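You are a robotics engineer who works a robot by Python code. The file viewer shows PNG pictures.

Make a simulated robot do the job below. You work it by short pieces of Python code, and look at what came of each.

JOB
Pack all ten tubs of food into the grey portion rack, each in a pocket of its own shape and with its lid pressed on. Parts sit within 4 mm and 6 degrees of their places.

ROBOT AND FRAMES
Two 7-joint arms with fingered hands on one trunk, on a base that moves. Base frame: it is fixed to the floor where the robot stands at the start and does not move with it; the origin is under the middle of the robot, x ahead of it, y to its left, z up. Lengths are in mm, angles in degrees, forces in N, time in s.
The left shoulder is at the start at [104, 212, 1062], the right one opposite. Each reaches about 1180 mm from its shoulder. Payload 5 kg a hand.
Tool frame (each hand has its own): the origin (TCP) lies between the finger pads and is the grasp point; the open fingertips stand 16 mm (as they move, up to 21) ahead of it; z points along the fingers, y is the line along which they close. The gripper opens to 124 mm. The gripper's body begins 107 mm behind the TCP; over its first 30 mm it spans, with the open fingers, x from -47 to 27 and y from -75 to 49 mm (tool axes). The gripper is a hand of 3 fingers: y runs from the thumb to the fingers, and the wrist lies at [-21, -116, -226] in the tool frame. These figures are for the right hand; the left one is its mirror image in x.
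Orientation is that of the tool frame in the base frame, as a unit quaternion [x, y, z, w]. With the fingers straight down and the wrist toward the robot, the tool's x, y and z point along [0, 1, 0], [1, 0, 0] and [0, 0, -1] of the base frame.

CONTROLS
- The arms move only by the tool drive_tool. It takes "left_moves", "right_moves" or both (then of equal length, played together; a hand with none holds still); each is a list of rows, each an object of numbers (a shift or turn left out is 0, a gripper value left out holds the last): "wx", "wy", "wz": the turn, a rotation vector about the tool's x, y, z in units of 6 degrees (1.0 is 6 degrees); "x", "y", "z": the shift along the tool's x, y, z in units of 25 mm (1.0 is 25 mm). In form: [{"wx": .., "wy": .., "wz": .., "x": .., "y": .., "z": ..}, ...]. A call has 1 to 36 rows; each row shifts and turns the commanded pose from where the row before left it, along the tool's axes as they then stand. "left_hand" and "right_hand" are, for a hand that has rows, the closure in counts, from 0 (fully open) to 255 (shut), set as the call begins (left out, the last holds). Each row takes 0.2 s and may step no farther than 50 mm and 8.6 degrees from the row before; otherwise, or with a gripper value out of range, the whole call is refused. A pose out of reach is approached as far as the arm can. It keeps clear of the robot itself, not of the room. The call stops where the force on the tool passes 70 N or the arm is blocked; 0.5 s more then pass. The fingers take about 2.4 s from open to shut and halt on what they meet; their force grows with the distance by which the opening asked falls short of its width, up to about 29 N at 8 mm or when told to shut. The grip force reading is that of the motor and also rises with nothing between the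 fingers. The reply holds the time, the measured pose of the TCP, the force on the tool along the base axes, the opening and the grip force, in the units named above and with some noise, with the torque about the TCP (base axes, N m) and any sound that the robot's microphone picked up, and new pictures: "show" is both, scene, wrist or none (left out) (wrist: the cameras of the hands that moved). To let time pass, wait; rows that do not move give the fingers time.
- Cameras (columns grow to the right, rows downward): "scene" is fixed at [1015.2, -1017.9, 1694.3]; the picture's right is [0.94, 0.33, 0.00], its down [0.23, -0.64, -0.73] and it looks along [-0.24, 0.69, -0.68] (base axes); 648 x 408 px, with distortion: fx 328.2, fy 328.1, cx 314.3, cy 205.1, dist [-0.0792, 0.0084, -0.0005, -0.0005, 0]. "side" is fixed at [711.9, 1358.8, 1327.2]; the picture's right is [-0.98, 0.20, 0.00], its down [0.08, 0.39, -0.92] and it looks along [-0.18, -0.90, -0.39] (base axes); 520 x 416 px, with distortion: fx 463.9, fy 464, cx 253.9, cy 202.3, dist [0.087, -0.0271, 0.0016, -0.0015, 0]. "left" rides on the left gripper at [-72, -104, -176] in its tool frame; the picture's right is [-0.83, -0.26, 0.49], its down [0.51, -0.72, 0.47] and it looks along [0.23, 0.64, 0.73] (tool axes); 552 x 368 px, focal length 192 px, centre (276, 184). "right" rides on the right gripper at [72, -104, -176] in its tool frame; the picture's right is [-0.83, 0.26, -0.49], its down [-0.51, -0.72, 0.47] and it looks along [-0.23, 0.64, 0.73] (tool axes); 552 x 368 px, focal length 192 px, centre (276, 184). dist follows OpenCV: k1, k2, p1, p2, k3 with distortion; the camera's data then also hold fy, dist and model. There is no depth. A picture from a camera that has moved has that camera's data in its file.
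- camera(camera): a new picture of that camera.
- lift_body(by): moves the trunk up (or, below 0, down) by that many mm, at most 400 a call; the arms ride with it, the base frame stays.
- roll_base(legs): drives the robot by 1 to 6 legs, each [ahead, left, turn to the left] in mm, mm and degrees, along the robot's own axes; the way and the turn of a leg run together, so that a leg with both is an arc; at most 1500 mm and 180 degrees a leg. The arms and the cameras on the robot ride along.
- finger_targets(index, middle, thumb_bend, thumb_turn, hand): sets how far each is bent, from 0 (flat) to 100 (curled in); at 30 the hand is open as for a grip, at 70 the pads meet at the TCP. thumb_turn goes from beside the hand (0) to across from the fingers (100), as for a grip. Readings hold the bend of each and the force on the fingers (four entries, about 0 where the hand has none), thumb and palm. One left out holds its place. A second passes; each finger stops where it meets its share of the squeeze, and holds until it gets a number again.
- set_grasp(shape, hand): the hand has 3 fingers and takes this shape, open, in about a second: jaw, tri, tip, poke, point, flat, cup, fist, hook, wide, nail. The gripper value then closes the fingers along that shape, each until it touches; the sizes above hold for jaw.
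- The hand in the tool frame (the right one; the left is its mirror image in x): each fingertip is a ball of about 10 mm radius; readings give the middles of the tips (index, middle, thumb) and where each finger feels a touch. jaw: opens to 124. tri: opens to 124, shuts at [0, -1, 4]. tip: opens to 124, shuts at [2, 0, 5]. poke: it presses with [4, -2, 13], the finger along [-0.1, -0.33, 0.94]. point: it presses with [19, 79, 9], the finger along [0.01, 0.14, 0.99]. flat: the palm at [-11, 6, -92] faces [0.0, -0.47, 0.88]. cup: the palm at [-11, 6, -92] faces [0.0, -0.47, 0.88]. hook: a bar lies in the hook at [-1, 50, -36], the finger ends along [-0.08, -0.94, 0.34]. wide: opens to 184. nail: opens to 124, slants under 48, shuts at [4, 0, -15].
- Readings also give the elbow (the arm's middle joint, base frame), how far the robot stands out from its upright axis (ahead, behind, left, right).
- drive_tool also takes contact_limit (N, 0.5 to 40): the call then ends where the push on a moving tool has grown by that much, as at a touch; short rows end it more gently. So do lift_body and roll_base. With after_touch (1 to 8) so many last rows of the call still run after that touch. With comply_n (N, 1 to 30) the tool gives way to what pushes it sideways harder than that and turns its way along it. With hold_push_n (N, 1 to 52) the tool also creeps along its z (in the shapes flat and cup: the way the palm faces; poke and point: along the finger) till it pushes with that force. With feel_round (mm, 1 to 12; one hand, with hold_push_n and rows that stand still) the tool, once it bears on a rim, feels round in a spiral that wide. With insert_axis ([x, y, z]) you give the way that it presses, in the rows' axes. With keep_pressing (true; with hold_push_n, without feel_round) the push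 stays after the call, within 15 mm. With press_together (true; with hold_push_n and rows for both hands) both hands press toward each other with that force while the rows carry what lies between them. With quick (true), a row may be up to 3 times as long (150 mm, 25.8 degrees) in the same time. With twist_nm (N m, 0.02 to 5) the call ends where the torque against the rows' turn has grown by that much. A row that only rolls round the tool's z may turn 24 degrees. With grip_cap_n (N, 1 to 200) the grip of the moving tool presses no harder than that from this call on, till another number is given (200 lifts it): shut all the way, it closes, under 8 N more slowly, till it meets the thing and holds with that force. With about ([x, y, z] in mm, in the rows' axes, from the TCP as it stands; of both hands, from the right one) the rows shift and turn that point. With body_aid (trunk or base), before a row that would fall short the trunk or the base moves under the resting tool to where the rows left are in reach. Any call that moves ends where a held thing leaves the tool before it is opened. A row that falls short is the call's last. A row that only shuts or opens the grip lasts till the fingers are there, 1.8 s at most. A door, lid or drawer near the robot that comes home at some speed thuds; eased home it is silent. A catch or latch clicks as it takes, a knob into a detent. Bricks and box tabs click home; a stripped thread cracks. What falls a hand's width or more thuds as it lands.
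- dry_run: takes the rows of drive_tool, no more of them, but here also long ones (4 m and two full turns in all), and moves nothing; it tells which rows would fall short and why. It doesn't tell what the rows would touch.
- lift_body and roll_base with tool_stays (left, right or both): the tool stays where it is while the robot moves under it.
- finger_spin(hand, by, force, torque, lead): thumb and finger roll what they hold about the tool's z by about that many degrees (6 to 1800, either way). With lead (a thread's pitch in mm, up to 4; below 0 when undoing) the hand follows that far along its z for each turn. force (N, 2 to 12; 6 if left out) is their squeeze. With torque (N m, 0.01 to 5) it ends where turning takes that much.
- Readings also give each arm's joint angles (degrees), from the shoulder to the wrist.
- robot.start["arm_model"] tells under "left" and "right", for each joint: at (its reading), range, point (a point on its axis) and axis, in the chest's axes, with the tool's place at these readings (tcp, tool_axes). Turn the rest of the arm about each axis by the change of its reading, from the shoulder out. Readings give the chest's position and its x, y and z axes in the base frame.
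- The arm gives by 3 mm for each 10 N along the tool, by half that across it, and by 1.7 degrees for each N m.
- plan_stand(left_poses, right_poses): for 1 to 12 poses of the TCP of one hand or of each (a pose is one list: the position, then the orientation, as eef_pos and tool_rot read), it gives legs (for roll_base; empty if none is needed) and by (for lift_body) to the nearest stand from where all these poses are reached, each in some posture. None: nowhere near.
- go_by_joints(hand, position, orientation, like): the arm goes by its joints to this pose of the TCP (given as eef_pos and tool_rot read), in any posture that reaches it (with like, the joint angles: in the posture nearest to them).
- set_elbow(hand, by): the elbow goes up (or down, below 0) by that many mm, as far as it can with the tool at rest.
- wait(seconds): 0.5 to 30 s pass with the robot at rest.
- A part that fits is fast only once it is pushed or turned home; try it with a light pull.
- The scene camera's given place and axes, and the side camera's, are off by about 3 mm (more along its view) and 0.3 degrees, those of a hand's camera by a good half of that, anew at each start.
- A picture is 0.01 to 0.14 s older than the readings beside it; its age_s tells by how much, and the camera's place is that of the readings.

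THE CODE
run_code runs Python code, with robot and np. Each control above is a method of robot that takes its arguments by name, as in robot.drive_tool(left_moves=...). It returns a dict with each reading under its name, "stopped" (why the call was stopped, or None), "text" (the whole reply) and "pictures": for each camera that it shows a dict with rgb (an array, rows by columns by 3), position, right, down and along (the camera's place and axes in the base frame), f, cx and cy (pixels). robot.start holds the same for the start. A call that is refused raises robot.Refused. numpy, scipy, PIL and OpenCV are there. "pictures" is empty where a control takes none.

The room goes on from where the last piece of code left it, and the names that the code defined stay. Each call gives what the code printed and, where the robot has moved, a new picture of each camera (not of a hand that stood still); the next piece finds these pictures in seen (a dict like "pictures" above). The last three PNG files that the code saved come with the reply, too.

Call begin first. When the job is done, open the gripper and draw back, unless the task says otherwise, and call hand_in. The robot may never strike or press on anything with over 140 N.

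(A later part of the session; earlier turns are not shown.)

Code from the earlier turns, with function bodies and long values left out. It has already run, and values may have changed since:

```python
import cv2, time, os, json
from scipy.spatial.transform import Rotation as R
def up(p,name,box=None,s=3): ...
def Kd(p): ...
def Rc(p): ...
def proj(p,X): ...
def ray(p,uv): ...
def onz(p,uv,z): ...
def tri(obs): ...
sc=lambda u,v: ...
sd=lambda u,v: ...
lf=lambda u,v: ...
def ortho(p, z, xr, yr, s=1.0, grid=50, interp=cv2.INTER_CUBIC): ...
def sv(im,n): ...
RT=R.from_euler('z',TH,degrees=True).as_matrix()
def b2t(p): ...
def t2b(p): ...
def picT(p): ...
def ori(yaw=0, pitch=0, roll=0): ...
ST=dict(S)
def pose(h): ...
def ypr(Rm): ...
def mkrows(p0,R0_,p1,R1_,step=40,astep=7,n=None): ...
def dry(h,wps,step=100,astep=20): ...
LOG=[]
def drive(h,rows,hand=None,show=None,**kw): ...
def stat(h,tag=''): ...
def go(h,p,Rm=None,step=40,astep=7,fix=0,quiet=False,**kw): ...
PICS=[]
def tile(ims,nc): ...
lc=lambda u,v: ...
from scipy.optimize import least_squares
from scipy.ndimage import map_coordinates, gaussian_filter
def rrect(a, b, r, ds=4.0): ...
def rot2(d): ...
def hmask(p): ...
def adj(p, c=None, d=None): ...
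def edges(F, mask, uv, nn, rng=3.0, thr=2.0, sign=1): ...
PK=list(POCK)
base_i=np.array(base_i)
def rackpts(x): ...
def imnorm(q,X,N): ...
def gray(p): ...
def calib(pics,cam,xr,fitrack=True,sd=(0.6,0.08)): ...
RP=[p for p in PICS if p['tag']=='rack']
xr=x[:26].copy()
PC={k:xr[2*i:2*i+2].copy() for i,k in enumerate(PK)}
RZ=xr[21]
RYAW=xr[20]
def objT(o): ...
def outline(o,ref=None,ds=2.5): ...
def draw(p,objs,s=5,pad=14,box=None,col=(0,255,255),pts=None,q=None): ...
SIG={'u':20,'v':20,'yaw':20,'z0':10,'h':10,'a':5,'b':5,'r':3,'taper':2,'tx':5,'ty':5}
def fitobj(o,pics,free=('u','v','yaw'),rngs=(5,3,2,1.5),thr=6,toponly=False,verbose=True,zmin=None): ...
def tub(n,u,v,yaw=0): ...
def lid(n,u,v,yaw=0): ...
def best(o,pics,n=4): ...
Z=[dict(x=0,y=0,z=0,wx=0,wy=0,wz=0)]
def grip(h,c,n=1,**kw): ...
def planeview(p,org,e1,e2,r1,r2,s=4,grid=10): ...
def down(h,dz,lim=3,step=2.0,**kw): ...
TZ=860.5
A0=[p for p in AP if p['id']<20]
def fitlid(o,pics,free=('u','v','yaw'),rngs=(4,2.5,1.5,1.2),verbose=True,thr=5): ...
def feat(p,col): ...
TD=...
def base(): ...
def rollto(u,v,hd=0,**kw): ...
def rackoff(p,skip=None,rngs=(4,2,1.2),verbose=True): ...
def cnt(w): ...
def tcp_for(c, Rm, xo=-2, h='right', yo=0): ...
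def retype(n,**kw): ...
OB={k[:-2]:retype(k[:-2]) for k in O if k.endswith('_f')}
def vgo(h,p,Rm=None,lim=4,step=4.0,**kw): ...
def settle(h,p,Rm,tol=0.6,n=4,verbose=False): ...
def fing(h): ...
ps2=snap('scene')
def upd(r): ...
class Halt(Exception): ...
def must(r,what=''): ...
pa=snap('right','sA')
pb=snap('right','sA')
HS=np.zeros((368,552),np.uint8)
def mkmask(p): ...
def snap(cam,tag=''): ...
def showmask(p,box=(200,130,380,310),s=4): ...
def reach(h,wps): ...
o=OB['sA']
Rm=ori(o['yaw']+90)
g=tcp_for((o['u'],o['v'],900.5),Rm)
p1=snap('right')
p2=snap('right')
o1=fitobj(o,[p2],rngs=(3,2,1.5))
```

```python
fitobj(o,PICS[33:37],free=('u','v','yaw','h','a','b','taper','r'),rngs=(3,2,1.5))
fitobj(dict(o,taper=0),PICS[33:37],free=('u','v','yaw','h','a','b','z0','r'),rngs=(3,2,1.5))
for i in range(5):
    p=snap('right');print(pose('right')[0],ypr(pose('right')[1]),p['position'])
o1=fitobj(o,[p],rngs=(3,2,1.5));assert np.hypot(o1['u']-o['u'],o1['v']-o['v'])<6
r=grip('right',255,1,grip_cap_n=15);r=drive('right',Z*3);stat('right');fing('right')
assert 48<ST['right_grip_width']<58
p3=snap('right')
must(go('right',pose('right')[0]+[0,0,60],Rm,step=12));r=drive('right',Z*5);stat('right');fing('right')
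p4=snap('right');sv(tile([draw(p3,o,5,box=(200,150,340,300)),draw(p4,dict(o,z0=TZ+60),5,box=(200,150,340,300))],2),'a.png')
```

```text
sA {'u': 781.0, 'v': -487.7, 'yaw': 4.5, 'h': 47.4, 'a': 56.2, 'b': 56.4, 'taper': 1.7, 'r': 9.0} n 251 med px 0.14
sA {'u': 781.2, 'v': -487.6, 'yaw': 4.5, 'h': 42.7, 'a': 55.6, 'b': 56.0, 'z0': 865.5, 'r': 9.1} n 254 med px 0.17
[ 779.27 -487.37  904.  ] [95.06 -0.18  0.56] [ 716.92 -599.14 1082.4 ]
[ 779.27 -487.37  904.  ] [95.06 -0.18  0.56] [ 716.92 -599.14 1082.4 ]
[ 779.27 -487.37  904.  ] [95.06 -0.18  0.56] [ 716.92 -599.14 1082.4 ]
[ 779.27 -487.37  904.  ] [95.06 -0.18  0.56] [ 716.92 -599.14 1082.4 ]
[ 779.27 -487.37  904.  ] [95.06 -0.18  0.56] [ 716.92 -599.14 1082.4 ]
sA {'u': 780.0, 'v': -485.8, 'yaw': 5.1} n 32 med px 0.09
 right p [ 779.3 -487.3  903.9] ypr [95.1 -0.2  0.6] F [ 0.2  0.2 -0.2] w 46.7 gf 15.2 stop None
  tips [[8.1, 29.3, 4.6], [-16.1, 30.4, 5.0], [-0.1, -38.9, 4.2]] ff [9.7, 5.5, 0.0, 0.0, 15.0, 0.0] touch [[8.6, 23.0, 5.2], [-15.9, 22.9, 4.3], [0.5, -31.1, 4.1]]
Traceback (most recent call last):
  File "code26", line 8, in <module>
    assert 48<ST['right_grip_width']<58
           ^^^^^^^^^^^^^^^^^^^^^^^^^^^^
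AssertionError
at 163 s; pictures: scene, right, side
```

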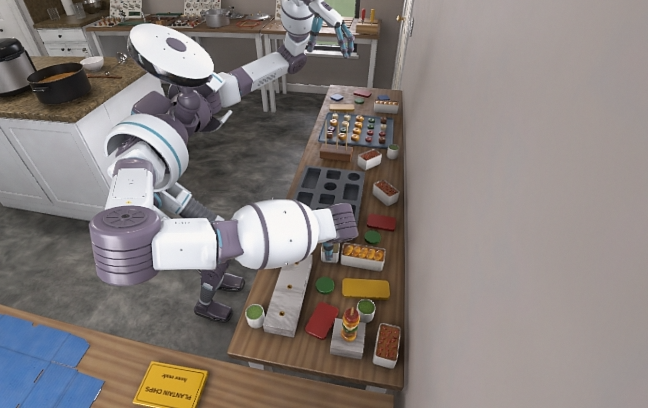

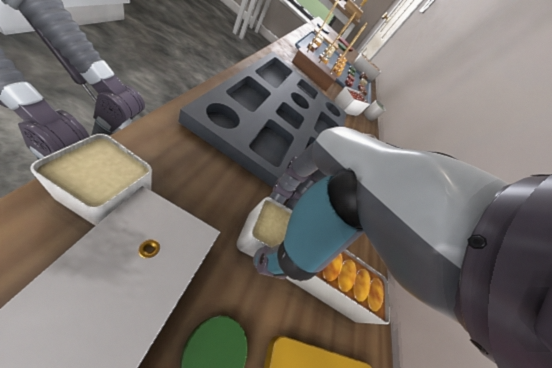

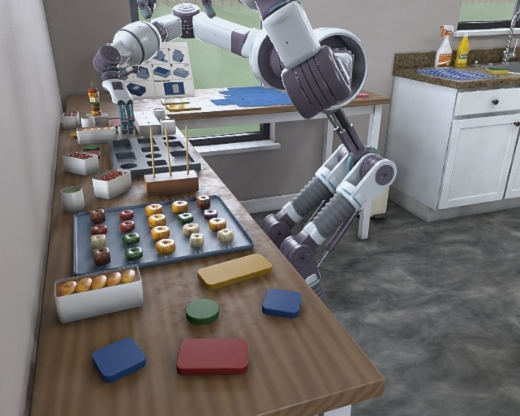

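```python
p3=snap('right')
must(go('right',pose('right')[0]+[0,0,70],Rm,step=12));r=drive('right',Z*5);stat('right');fing('right')
p4=snap('right');sv(tile([draw(p3,o,5,box=(200,150,340,300)),draw(p4,dict(o,z0=TZ+70),5,box=(200,150,340,300))],2),'a.png')
def rel(h,d,n=1,extra=0,**kw):
    p0,R0_=pose(h);return drive(h,mkrows(p0,R0_,p0+np.array(d,float),R0_,n=n)+Z*extra,**kw)
for d in [(0,0,0),(0,0,0),(1,0,0),(1,0,0),(1,0,0),(-1,0,0),(-1,0,0),(-1,0,0),(0,1,0),(0,1,0),(0,-1,0),(0,-1,0),(0,0,1),(0,0,1),(0,0,-1),(0,0,-1),(0,0,-5),(0,0,5),(0.2,0,0),(0.2,0,0)]:
    a=pose('right')[0];rel('right',d);print(d,np.round(pose('right')[0]-a,1),np.round(ypr(pose('right')[1]),1),ST['right_joint angles'])
```

```text
right p [ 779.4 -491.   975.4] ypr [94.5 -0.2 -0. ] F [ 0.3  0.9 -1.6] w 46.5 gf 15.1 stop None
 right p [ 779.1 -491.1  975.6] ypr [94.5 -0.2 -0. ] F [-0.5 -0.1  0.1] w 46.5 gf 15.2 stop None
  tips [[8.1, 29.3, 4.6], [-16.1, 30.4, 5.0], [-1.7, -37.7, 3.0]] ff [10.0, 4.9, 0.0, 0.0, 15.1, 0.0] touch [[8.3, 23.5, 4.5], [-16.3, 22.3, 5.7], [-1.2, -31.6, 4.1]]
(0, 0, 0) [0. 0. 0.] [94.5 -0.2 -0. ] [-24.0, 122.6, 54.1, 102.7, 139.9, -61.2, -68.4]
(0, 0, 0) [0. 0. 0.] [94.5 -0.2 -0. ] [-24.0, 122.6, 54.1, 102.7, 139.9, -61.2, -68.4]
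(1, 0, 0) [ 0.3  1.5 -1.3] [94.5 -0.2 -0. ] [-24.1, 122.7, 54.1, 102.5, 139.9, -61.2, -68.5]
(1, 0, 0) [ 0.7 -0.8  0.6] [94.5 -0.2 -0. ] [-24.2, 122.8, 54.2, 102.3, 140.0, -61.2, -68.6]
(1, 0, 0) [1.4 0.3 1.1] [94.5 -0.2 -0. ] [-24.2, 122.9, 54.2, 102.1, 140.1, -61.2, -68.6]
(-1, 0, 0) [-1.2 -0.6 -2. ] [94.5 -0.2 -0. ] [-24.2, 122.8, 54.2, 102.3, 140.0, -61.2, -68.6]
(-1, 0, 0) [-0.9  1.   0. ] [94.5 -0.2 -0. ] [-24.2, 122.8, 54.1, 102.5, 139.9, -61.0, -68.4]
(-1, 0, 0) [0. 0. 0.] [94.5 -0.2 -0. ] [-24.2, 122.8, 54.1, 102.5, 139.9, -61.1, -68.4]
(0, 1, 0) [ 0.3  1.3 -0.9] [94.5 -0.2 -0. ] [-24.2, 122.9, 54.2, 102.5, 139.9, -60.9, -68.4]
(0, 1, 0) [0.1 0.9 1.1] [94.5 -0.2 -0. ] [-24.2, 122.9, 54.2, 102.6, 139.9, -60.8, -68.3]
(0, -1, 0) [-1.7  0.3 -1.1] [94.5 -0.2 -0. ] [-24.1, 122.8, 54.1, 102.8, 139.9, -60.9, -68.2]
(0, -1, 0) [-0.3 -0.9  1.6] [94.5 -0.2 -0. ] [-24.0, 122.7, 54.1, 102.7, 139.9, -61.0, -68.3]
(0, 0, 1) [ 1.4 -1.1  1.3] [94.5 -0.2 -0. ] [-24.0, 122.7, 54.2, 102.6, 139.9, -61.2, -68.3]
(0, 0, 1) [0.  0.1 0. ] [94.5 -0.2 -0. ] [-24.0, 122.7, 54.2, 102.6, 139.9, -61.2, -68.3]
(0, 0, -1) [-0.3  0.   0.1] [94.5 -0.2 -0. ] [-24.0, 122.7, 54.2, 102.7, 139.9, -61.1, -68.3]
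(0, 0, -1) [-0.5 -0.  -2.6] [94.5 -0.2 -0. ] [-24.2, 122.7, 54.1, 102.6, 139.9, -61.0, -68.4]
(0, 0, -5) [ 1.   0.2 -5.3] [94.5 -0.2 -0. ] [-24.5, 122.7, 54.0, 102.7, 139.7, -60.6, -68.5]
(0, 0, 5) [-1.5 -0.4  5.7] [94.5 -0.2 -0. ] [-24.1, 122.8, 54.2, 102.6, 139.9, -61.0, -68.3]
(0.2, 0, 0) [1.7 0.1 0.6] [94.5 -0.2 -0. ] [-24.2, 122.7, 54.2, 102.5, 139.9, -61.1, -68.4]
(0.2, 0, 0) [ 0.1 -0.2 -0.2] [94.5 -0.2 -0. ] [-24.2, 122.7, 54.2, 102.5, 139.9, -61.1, -68.5]
at 175 s; pictures: scene, right, side, a.png
```

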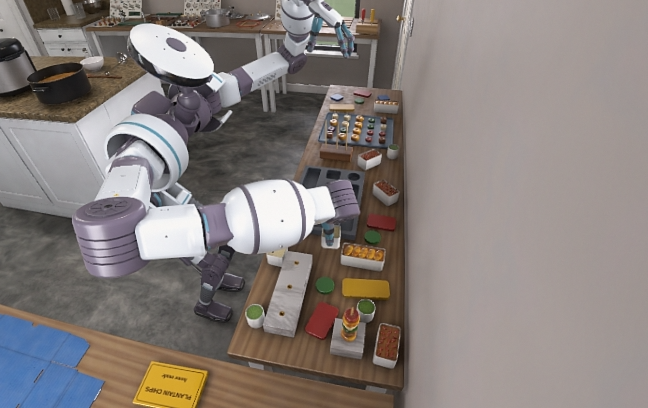

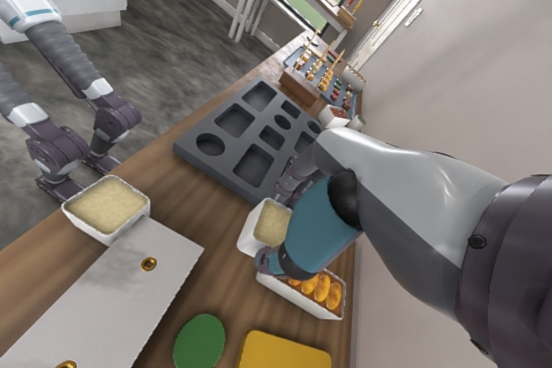

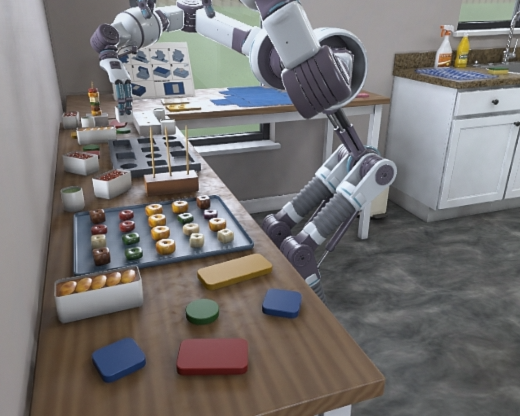

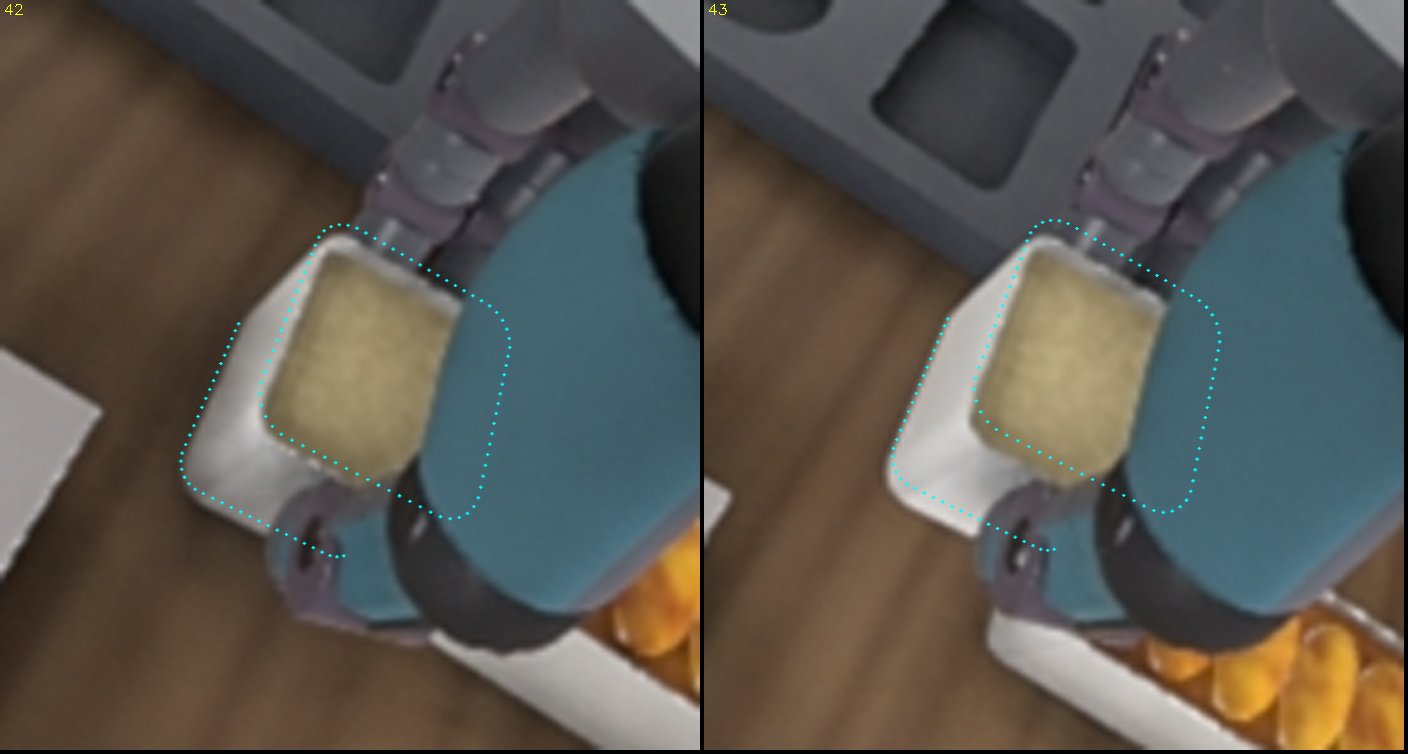

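```python
def rawpose(h): return b2t(ST[h+'_eef_pos']), RT.T@R.from_quat(ST[h+'_tool_rot']).as_matrix()
MOUNT={}
for h in('left','right'):
    ts=[];rs=[]
    for p in PICS:
        if p['cam']==h: t,Rm_=p['tool'];ts.append(Rm_.T@(p['position']-t));rs.append(Rm_.T@Rc(p).T)
    MOUNT[h]=(np.median(ts,0),R.from_matrix(rs).mean().as_matrix());print(h,MOUNT[h][0],np.std(ts,0))
EST={}
def reset(h):
    p,Rm=rawpose(h);EST[h]=dict(p=p,R=Rm,vp=0.7**2,vr=0.2**2,lp=p.copy(),lR=Rm.copy())
def pose(h): return EST[h]['p'].copy(),EST[h]['R'].copy()
def measure(h):
    E=EST[h];p,Rm=rawpose(h);dr=R.from_matrix(E['R'].T@Rm).as_rotvec()
    if np.linalg.norm(p-E['p'])>3+2*np.sqrt(E['vp']) or np.degrees(np.linalg.norm(dr))>1.2+2*np.sqrt(E['vr']): reset(h);return
    if np.linalg.norm(p-E['lp'])>0.5:
        K=E['vp']/(E['vp']+0.7**2);E['p']=E['p']+K*(p-E['p']);E['vp']*=1-K;E['lp']=p
    if np.degrees(R.from_matrix(E['lR'].T@Rm).magnitude())>0.05:
        K=E['vr']/(E['vr']+0.2**2);E['R']=E['R']@R.from_rotvec(K*dr).as_matrix();E['vr']*=1-K;E['lR']=Rm
def drive(h,rows,hand=None,show=None,**kw):
    a={h+'_moves':rows}
    if hand is not None: a[h+'_hand']=int(hand)
    if show: a['show']=show
    a.update(kw)
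    r=upd(robot.drive_tool(**a)); LOG.append(r['text']);E=EST[h]
    if r['stopped'] or 'hold_push_n' in kw or 'comply_n' in kw or 'short' in r['text']:
        if 'short' in r['text']: print('  >>',[l for l in r['text'].split('\n') if 'short' in l])
        keepR=E['R'].copy();vr=E['vr'];norot=all(abs(w.get('wx',0))+abs(w.get('wy',0))+abs(w.get('wz',0))<0.03 for w in rows)
        reset(h)
        if norot and np.degrees(R.from_matrix(keepR.T@EST[h]['R']).magnitude())<0.6: EST[h]['R']=keepR;EST[h]['vr']=vr+0.05**2
    else:
        D=0;A=0
        for w in rows:
            d=np.array([w.get(k,0) for k in 'xyz'])*25.;rv=np.radians(6*np.array([w.get(k,0) for k in('wx','wy','wz')]))
            E['p']=E['p']+E['R']@d;E['R']=E['R']@R.from_rotvec(rv).as_matrix();D+=np.linalg.norm(d);A+=np.degrees(np.linalg.norm(rv))
        E['vp']+=0.1**2+(0.012*D)**2+(0.04*A)**2;E['vr']+=0.02**2+(0.001*D)**2+(0.005*A)**2
        measure(h)
    o_='left' if h=='right' else 'right';EST[o_]['vp']+=0.3**2;measure(o_)
    return r
reset('left');reset('right')
def setcam(p,t,Rm):
    mt,mR=MOUNT[p['cam']];p['tool']=(t,Rm);p['position']=t+Rm@mt;p['right'],p['down'],p['along']=(Rm@mR).T
def snap(cam,tag=''):
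    r=upd(robot.camera(camera=cam)); p=picT(r['pictures'][cam]); p['cam']=cam;p['tag']=tag;p['id']=len(PICS)
    if cam in('left','right'): setcam(p,*pose(cam));p['tips']=ST[cam+'_fingertips'];p['mask']=mkmask(p)
    PICS.append(p); return p
def objmask(p,objs,grow=2):
    m=np.zeros(p['rgb'].shape[:2],np.uint8);q=adj(p)
    for o in objs:
        top,bot,N=outline(o);A=np.vstack([top,bot])
        if ((A-q['position'])@q['along']).min()<20: continue
        cv2.fillConvexPoly(m,cv2.convexHull(np.clip(proj(q,A),-2000,2000).round().astype(np.int32)),1)
    return cv2.dilate(m,np.ones((2*grow+1,2*grow+1),np.uint8)) if grow else m
# outer top outline of the rack
RO=dict(name='rack',u=728.2,v=-235.9,yaw=RYAW,z0=RZ,h=0,a=248,b=352,r=0.5,col='rack')
_feat=feat
def feat(p,col):
    if col=='rack':
        if 'Grack' not in p: im=p['rgb'].astype(float);p['Grack']=gaussian_filter((im[...,2]-im[...,0])*1.5,0.5)
        return p['Grack']
    return _feat(p,col)
RO=fitobj(dict(RO,z0=TZ,h=RZ-TZ),RP,free=('u','v','a','b','yaw'),thr=4)
INRACK={}
def locate(p,held=None,apply=True,verbose=True,rngs=(3,1.5,1.2)):
    h=p['cam'];t0,R0_=p['tool'];E=EST[h];sp=max(0.7,np.sqrt(E['vp']));sr=max(0.15,np.sqrt(E['vr']))
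    X0,N=rackpts(xr);keep=np.array([PK[i] not in INRACK for i in base_i]);X0=X0[keep];N=N[keep]
    occ=list(INRACK.values())+([held] if held else [])+[o for k,o in OB.items() if o.get('free',True) and k!=(held or {}).get('name')]
    m=hmask(p)|objmask(p,occ,3);G=gray(p);x=np.zeros(6);pp=dict(p)
    def cam(x): setcam(pp,t0+x[:3],R.from_rotvec(np.radians(x[3:])).as_matrix()@R0_);return adj(pp)
    top,bot,N2=outline(RO,ds=5)
    for rng in rngs:
        q=cam(x);uv,nn=imnorm(q,X0,N);e,ok,b=edges(G,m,uv,nn,rng,2.5);ok&=((X0-q['position'])@q['along'])>40
        fr=np.sum(N2*(q['position']-bot),1)>0;uv2,nn2=imnorm(q,top,N2);e2,ok2,b2=edges(feat(p,'rack'),m,uv2,nn2,rng,4,-1);ok2&=~fr&(((top-q['position'])@q['along'])>40)
        XX=np.vstack([X0[ok],top[ok2]]);ee=np.vstack([e[ok],e2[ok2]]);NN=np.vstack([nn[ok],nn2[ok2]])
        if len(XX)<25: print('  locate: too few edges');return None
        def res(x):
            r=np.sum((proj(cam(x),XX)-ee)*NN,1)/max(.4,rng/4);return np.r_[np.sign(r)*np.sqrt(np.log1p(r*r))*0.6,x[:3]/sp,x[3:]/sr]
        s=least_squares(res,x);x=s.x
    rr=np.sum((proj(cam(x),XX)-ee)*NN,1)
    if verbose: print('  locate d',np.round(x,2),'n',ok.sum(),ok2.sum(),'med %.2f'%np.median(abs(rr)))
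    if apply:
        t,Rm=t0+x[:3],R.from_rotvec(np.radians(x[3:])).as_matrix()@R0_;setcam(p,t,Rm)
        if p is PICS[-1]: E['p']=t.copy();E['R']=Rm.copy();E['vp']=min(E['vp'],0.35**2);E['vr']=min(E['vr'],0.1**2)
    return x
OB['sA']['free']=False
Rm=ori(RYAW);pc=np.array([*PC['s2'],0])
reach('right',[((740,-400,980),ori(45)),(pc+[0,0,975],Rm)])
must(go('right',(740,-400,980),ori(45)));must(go('right',pc+[4,2,975],Rm));p=snap('right');locate(p);stat('right');print(rawpose('right')[0]);fing('right')
must(go('right',pc+[4,2,945],Rm));p=snap('right');locate(p);stat('right');print(rawpose('right')[0]);up(p,'a.png',(150,110,390,310),6)
```

```text
left [ -72.68 -103.81 -176.12] [0.79 0.18 0.72]
right [  72.65 -104.06 -176.34] [1.02 1.02 1.1 ]
rack {'u': 728.4, 'v': -235.7, 'a': 250.1, 'b': 355.0, 'yaw': -0.2} n 4482 med px 0.13
 right p [ 739.9 -400.9  978.5] ypr [45.3  0.   0. ] F [ 0.6 -0.9 -1. ] w 45.6 gf 15.0 stop None
 right p [ 731.4 -249.4  976.6] ypr [-0.3 -0.2 -0. ] F [-1.4 -0.  -1.1] w 45.2 gf 15.0 stop None
  locate d [ 0.68  0.38 -0.97  0.06 -0.12  0.01] n 619 153 med 0.09
 right p [ 732.1 -249.1  975.6] ypr [-0.3 -0.4  0. ] F [-1.4 -0.  -1.1] w 45.2 gf 15.0 stop None
[ 731.32 -249.36  976.7 ]
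  tips [[8.1, 29.3, 4.6], [-16.1, 30.4, 5.0], [-0.3, -39.7, 4.2]] ff [9.5, 5.0, 0.1, 0.1, 14.6, 0.0] touch [[7.6, 23.2, 5.3], [-16.2, 23.3, 4.7], [0.6, -29.7, 4.4]]
 right p [ 732.1 -250.1  945.4] ypr [-0.1  0.  -0.1] F [ 0.2  0.2 -0.6] w 45.2 gf 15.0 stop None
  locate d [-0.59  1.14 -1.08 -0.11  0.03  0.09] n 584 145 med 0.10
 right p [ 731.5 -249.   944.3] ypr [-0.1  0.  -0.2] F [ 0.2  0.2 -0.6] w 45.2 gf 15.0 stop None
[ 731.92 -249.44  946.  ]
at 181 s; pictures: scene, right, side, a.png
```

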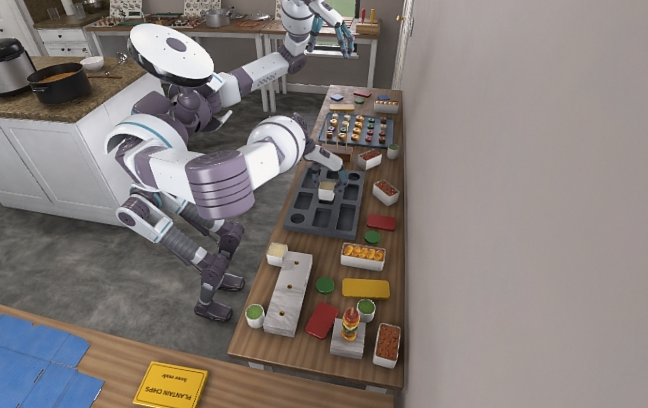

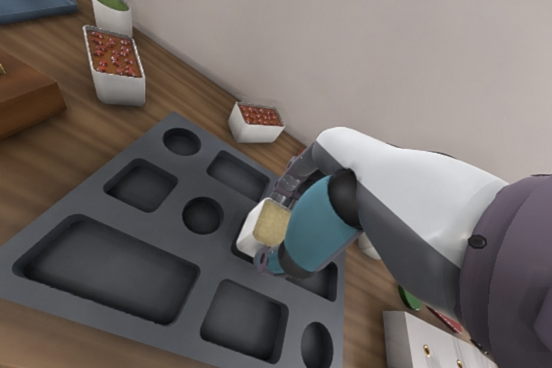

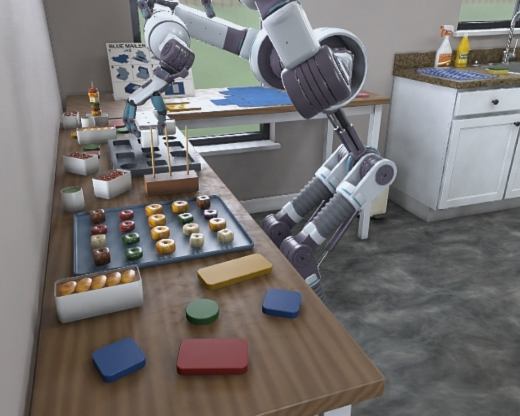

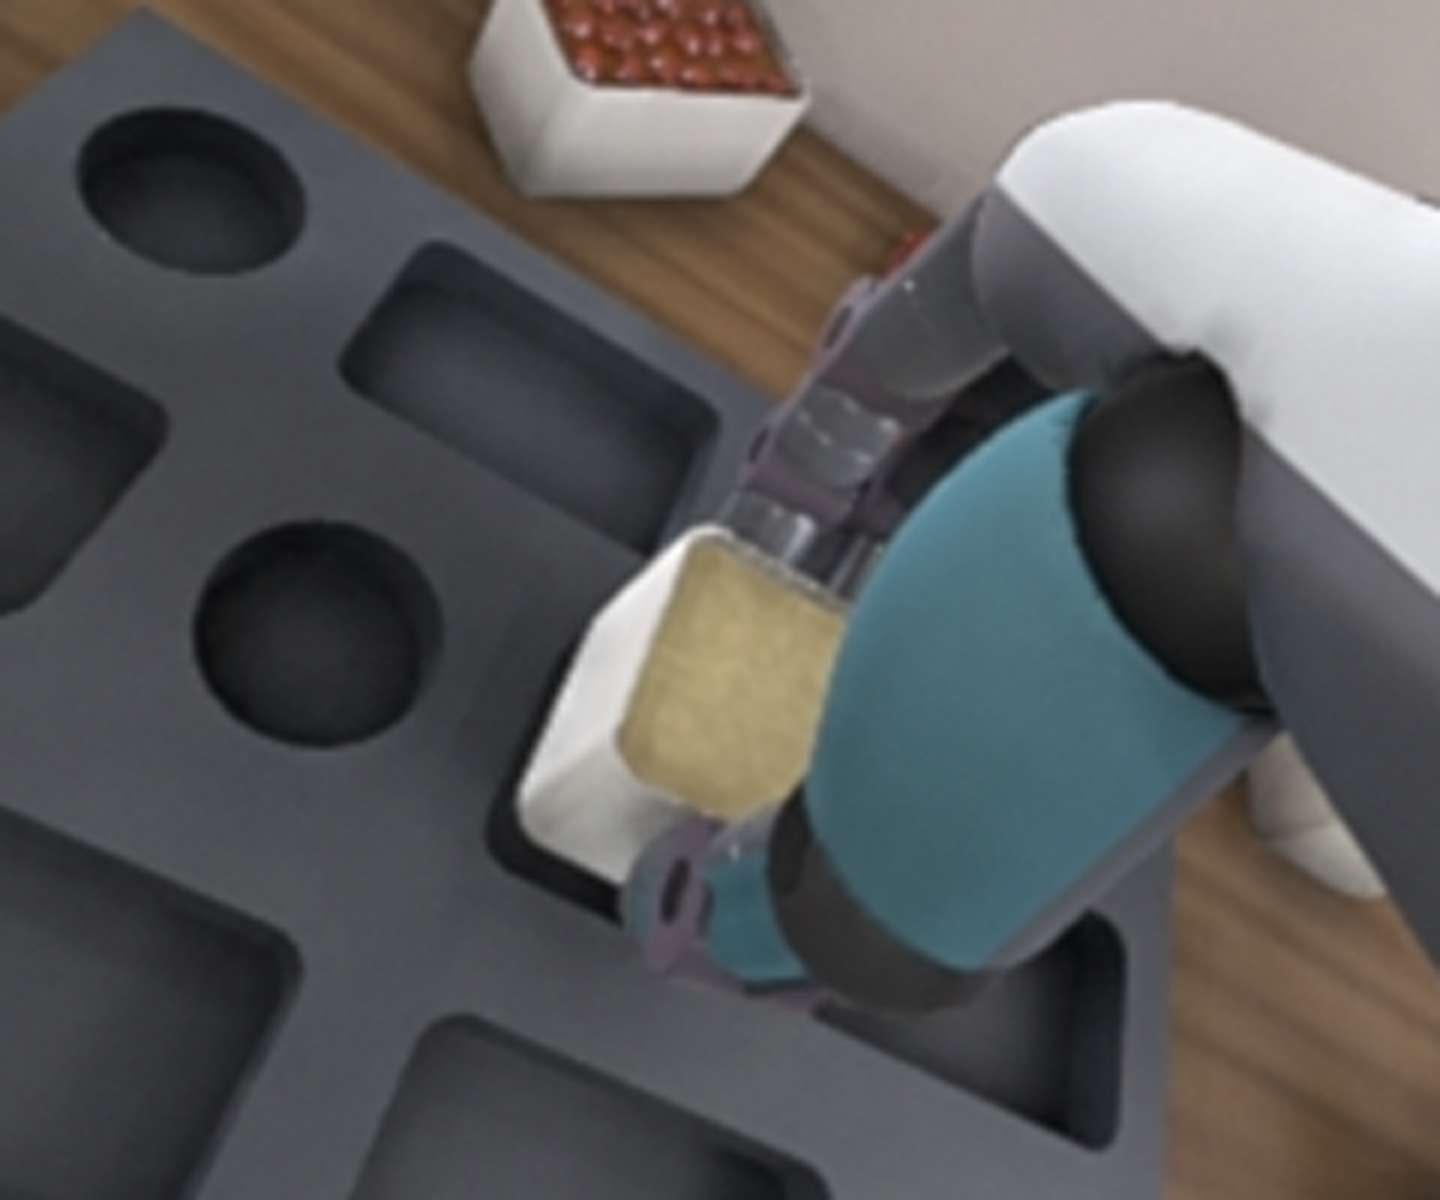

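```python
def silh(q,top,bot,N,toponly=False):
    # returns index,weight(0 bottom..1 top), image normals
    fr=np.sum(N*(q['position']-(bot+top)/2),1)>0
    idx=list(range(len(top)));w=list(np.where(fr,0.,1.))
    X=np.where(fr[:,None],bot,top);uv,nn=imnorm(q,X,N)
    if np.linalg.norm(top[0]-bot[0])>5 and fr.any() and not fr.all():
        ut,ub=proj(q,top),proj(q,bot);c=(ut.mean(0)+ub.mean(0))/2
        for i in np.where(fr!=np.roll(fr,1))[0]:
            cand=[(i+d)%len(top) for d in(-2,-1,0,1)]
            d=ut[i]-ub[i];n=np.array([d[1],-d[0]]);n/=np.linalg.norm(n)
            if n@(ut[i]-c)<0:n=-n
            j=max(cand,key=lambda j:n@(ut[j]+ub[j]))
            for s in np.linspace(.15,.9,max(2,int(np.linalg.norm(d)/1.6))):
                idx.append(j);w.append(s);nn=np.vstack([nn,n])
    return np.array(idx),np.array(w),nn
def fitobj(o,pics,free=('u','v','yaw'),rngs=(5,3,2,1.5),thr=6,toponly=False,verbose=True,sig={},occ=()):
    o=dict(o);free=[f for f in free if not(o.get('round') and f in('yaw','b','r'))];x0=np.array([o.get(f,0) for f in free],float);sg=np.array([sig.get(f,SIG[f]) for f in free])
    qs=[adj(p) for p in pics];ms=[hmask(p)|objmask(p,occ,1) if len(occ) else hmask(p) for p in pics]
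    for rng in rngs:
        ref=dict(o);top,bot,N=outline(o);obs=[]
        for p,q,m in zip(pics,qs,ms):
            if (top.mean(0)-q['position'])@q['along']<60: obs.append(None);continue
            idx,w,nn=silh(q,top,bot,N);uv=proj(q,top[idx]*w[:,None]+bot[idx]*(1-w[:,None]))
            e,ok,b=edges(feat(p,o['col']),m,uv,nn,rng,thr,-1)
            if toponly: ok&=w>0.4
            obs.append((idx[ok],w[ok,None],e[ok],nn[ok]))
        def res(x,raw=False):
            oo=dict(o);oo.update(zip(free,x));top,bot,_=outline(oo,ref);out=[]
            for ob,q in zip(obs,qs):
                if ob is None or len(ob[0])==0: out.append(np.zeros(0));continue
                i,w,e,nn=ob;out.append(np.sum((proj(q,top[i]*w+bot[i]*(1-w))-e)*nn,1))
            if raw: return out
            r=np.concatenate(out)/max(0.4,rng/4)
            return np.r_[np.sign(r)*np.sqrt(np.log1p(r*r))*0.6,(x-x0)/sg]
        s=least_squares(res,[o.get(f,0) for f in free],max_nfev=15);o.update(zip(free,map(float,s.x)))
    if o.get('round'): o['b']=o['a'];o['r']=o['a']/2
    al=np.concatenate(res(s.x,True));o['n']=len(al);o['med']=float(np.median(np.abs(al))) if len(al) else 9
    if verbose: print('  fit',o.get('name',''),{f:round(o[f],1) for f in free},'n',len(al),'med px %.2f'%o['med'])
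    return o
for k in('sB','lA','rB','mA','mB'):
    fitobj(OB[k],best(OB[k],A0,8),free=('u','v','yaw','h','a','b','r','taper'),rngs=(3,2,1.5,1.2))
fitobj(OB['sA'],PICS[33:37],free=('u','v','yaw','h','a','b','r','taper'),rngs=(3,2,1.5,1.2))
t,Rm_=p['tool']
oh=dict(OB['sA'],u=t[0]-3.5,v=t[1]-2,z0=t[2]-43.4,yaw=0)
o1=fitobj(oh,[p],rngs=(3,2,1.5));o2=fitobj(oh,[p],free=('u','v','yaw','z0','tx','ty'),rngs=(3,2,1.5),sig=dict(z0=2,tx=2,ty=2))
print(PC['s2'],t)
sv(tile([draw(p,o1,8,box=(220,180,310,280)),draw(p,o2,8,box=(220,180,310,280))],2),'a.png')
```

```text
fit sB {'u': 621.7, 'v': -539.5, 'yaw': -4.7, 'h': 50.8, 'a': 56.7, 'b': 55.6, 'r': 9.5, 'taper': 3.2} n 517 med px 0.29
  fit lA {'u': 884.3, 'v': -496.8, 'yaw': 88.7, 'h': 49.0, 'a': 57.9, 'b': 133.7, 'r': 10.0, 'taper': 4.1} n 1150 med px 0.22
  fit rB {'u': 909.8, 'v': -681.6, 'h': 49.6, 'a': 50.1, 'taper': 3.0} n 360 med px 0.38
  fit mA {'u': 942.3, 'v': -173.1, 'yaw': 44.1, 'h': 47.3, 'a': 55.7, 'b': 94.0, 'r': 7.3, 'taper': 1.7} n 760 med px 0.14
  fit mB {'u': 865.0, 'v': 35.2, 'yaw': -44.7, 'h': 48.4, 'a': 56.2, 'b': 93.6, 'r': 9.7, 'taper': 1.5} n 968 med px 0.15
  fit sA {'u': 781.0, 'v': -487.7, 'yaw': 4.5, 'h': 47.1, 'a': 56.3, 'b': 56.5, 'r': 7.8, 'taper': 1.7} n 295 med px 0.15
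  fit sA {'u': 728.3, 'v': -250.5, 'yaw': 1.8} n 42 med px 0.25
  fit sA {'u': 728.0, 'v': -250.5, 'yaw': 1.2, 'z0': 901.4, 'tx': -0.4, 'ty': -0.2} n 40 med px 0.22
[ 728.16 -252.52] [ 731.48 -249.    944.28]
at 181 s; pictures: a.png
```

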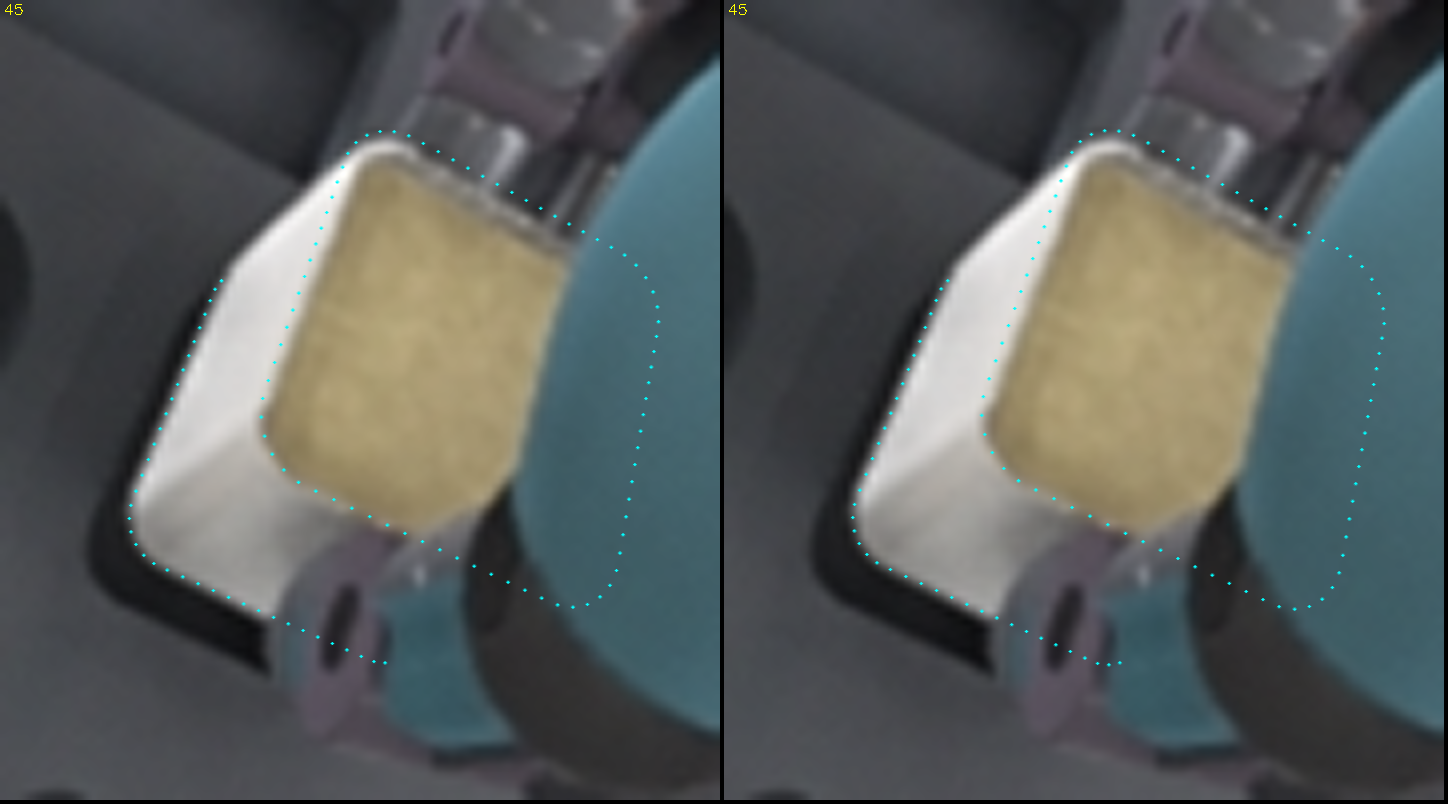

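```python
TD={'r':dict(a=49.5,b=49.5,r=24.75,round=True,taper=1.8,h=48),'s':dict(a=55.7,b=55.7,r=8.5,taper=1.8,h=48),'m':dict(a=55.7,b=93.7,r=8.5,taper=1.8,h=48),'l':dict(a=55.7,b=131.7,r=8.5,taper=1.8,h=48)}
for k in OB:
    if k[0]!='L': OB[k].update(TD[k[0]])
o1=fitobj(dict(oh,**TD['s']),[p],rngs=(3,2,1.5))
t,Rm_=pose('right');d=PC['s2']-np.array([728.1,-251]);print(d)
must(go('right',t+[d[0],d[1],-8],ori(RYAW)))
r=vgo('right',pose('right')[0]+[0,0,-36],lim=4,step=1.5);stat('right');fing('right')
p=snap('right');up(p,'a.png',(150,110,390,310),5)
```

```text
fit sA {'u': 728.4, 'v': -251.4, 'yaw': 0.1} n 41 med px 0.15
[ 0.06 -1.52]
 right p [ 731.4 -251.2  936.6] ypr [-0.2  0.   0. ] F [ 0.9  0.3 -1.1] w 45.2 gf 14.7 stop None
 right p [ 733.5 -252.2  912.9] ypr [-0.2  0.   0. ] F [-0.2  2.8  0.7] w 45.5 gf 14.9 stop stopped in row 20 (right hand): the force on the tool changed by as much as was asked; the commanded pose now lies on the row's line, as far along as the tool got
  tips [[8.1, 29.3, 4.6], [-16.4, 29.7, 4.6], [-0.3, -39.7, 4.2]] ff [9.4, 5.7, 0.1, 0.1, 15.3, 0.0] touch [[8.1, 23.0, 5.1], [-16.3, 23.2, 4.7], [0.1, -31.3, 3.9]]
at 186 s; pictures: scene, right, side, a.png
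```

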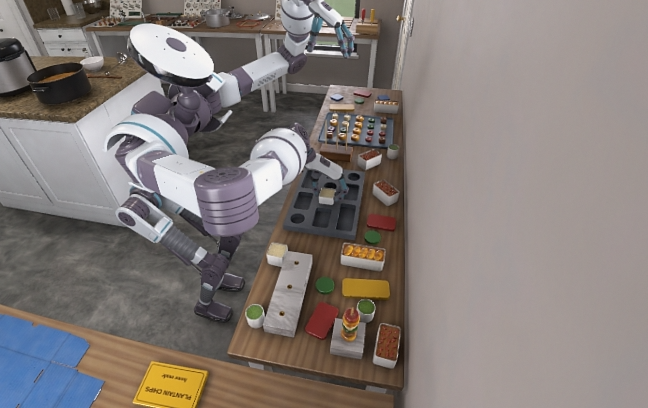

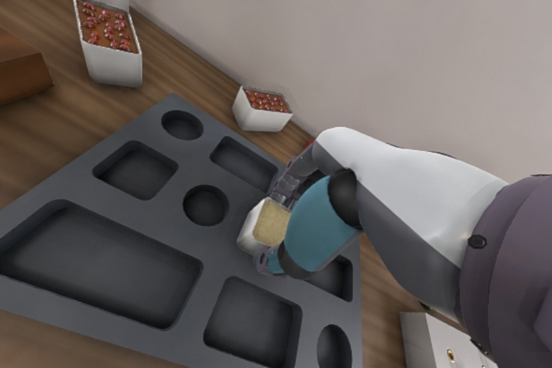

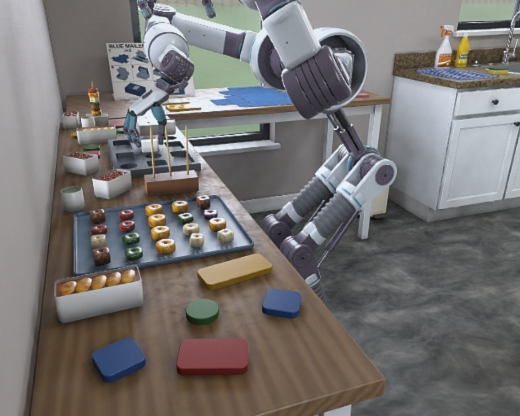

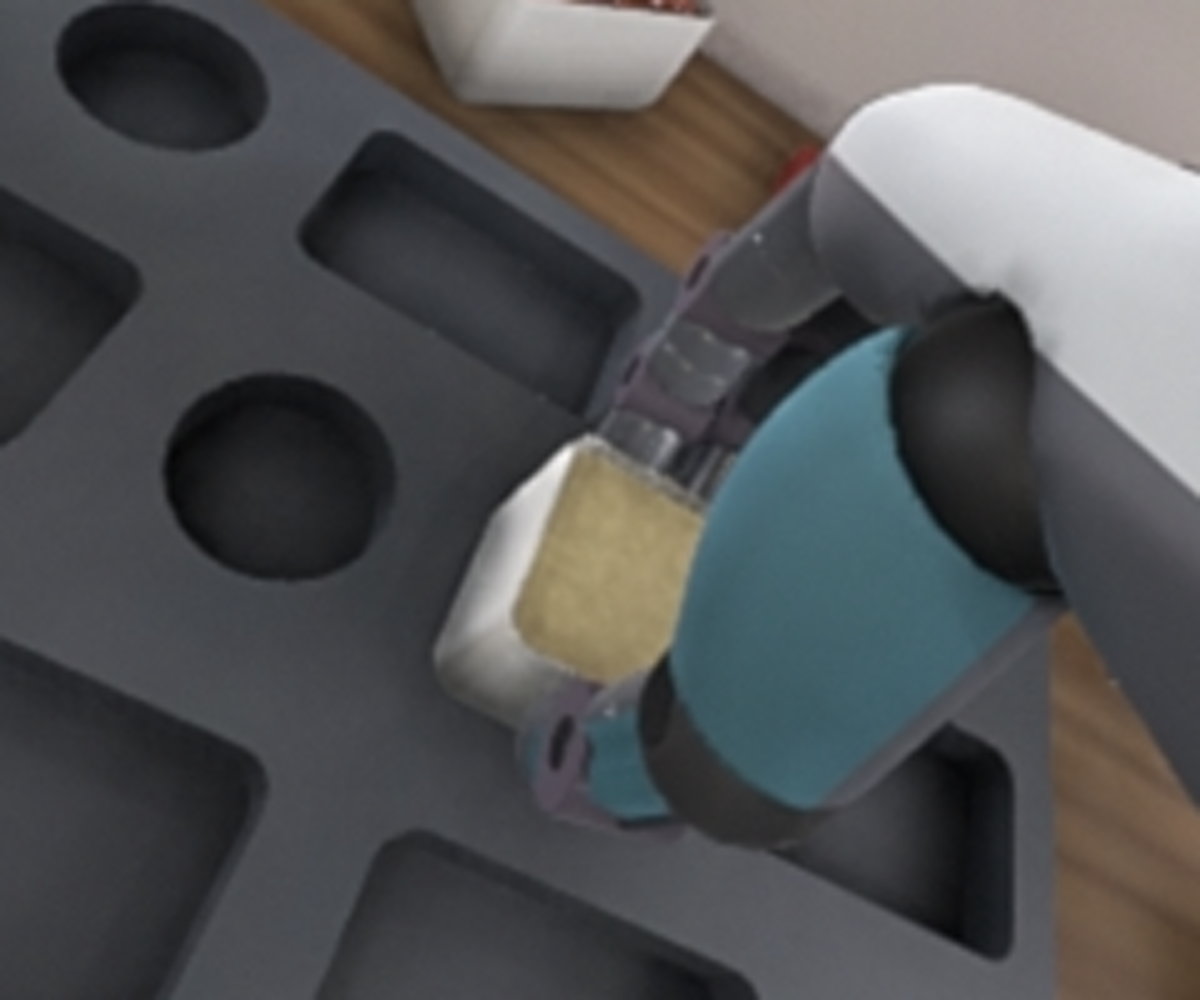

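```python
locate(p,held=dict(o1,z0=869));stat('right')
rel('right',(0,1,0),extra=3);stat('right')
r=vgo('right',pose('right')[0]+[0,0,-6],lim=6,step=1);stat('right')
r=drive('right',Z*4);stat('right')
r=grip('right',cnt(70),2);stat('right');fing('right')
must(go('right',pose('right')[0]+[0,0,45],step=10))
must(go('right',(700,-330,1000),ori(0),hand=0));p=snap('right')
INRACK['s2']=dict(OB.pop('sA'),u=PC['s2'][0],v=PC['s2'][1],yaw=RYAW,z0=868)
locate(p);up(p,'a.png',(60,60,360,310),5)
```

```text
locate d [-0.1   0.24 -1.45 -0.15  0.14  0.16] n 509 130 med 0.11
 right p [ 733.4 -251.9  911.5] ypr [ 0.   0.1 -0.2] F [-0.2  2.8  0.7] w 45.5 gf 14.9 stop None
 right p [ 733.4 -250.9  911.5] ypr [-0.   0.1 -0.2] F [-0.7  0.9 -0.6] w 46.8 gf 15.1 stop None
 right p [ 731.  -251.4  911.9] ypr [-0.   0.1 -0.2] F [-0.6  0.8  1.3] w 46.7 gf 15.2 stop stopped in row 6 (right hand): the force on the tool changed by as much as was asked; the commanded pose now lies on the row's line, as far along as the tool got
 right p [ 731.  -251.4  911.9] ypr [-0.   0.1 -0.2] F [0.7 0.7 1.4] w 46.7 gf 15.0 stop None
 right p [ 731.  -251.4  911.9] ypr [-0.   0.1 -0.2] F [-0.6 -0.3 -0.2] w 69.7 gf 0.0 stop None
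  tips [[9.0, 44.2, 5.1], [-14.3, 45.1, 4.6], [-0.4, -46.4, 3.7]] ff [0.1, 0.0, 0.1, 0.0, 0.0, 0.0] touch None
 right p [ 732.2 -251.5  956.5] ypr [-0.   0.1 -0.2] F [ 0.2  0.2 -0.5] w 69.7 gf 0.0 stop None
 right p [ 701.1 -330.1  998.8] ypr [ 0.  -0.1 -0. ] F [-0.1  0.7 -0.1] w 119.1 gf 0.1 stop None
  locate d [ 0.3   1.   -0.77  0.01 -0.16 -0.09] n 667 95 med 0.08
at 195 s; pictures: scene, right, side, a.png
```

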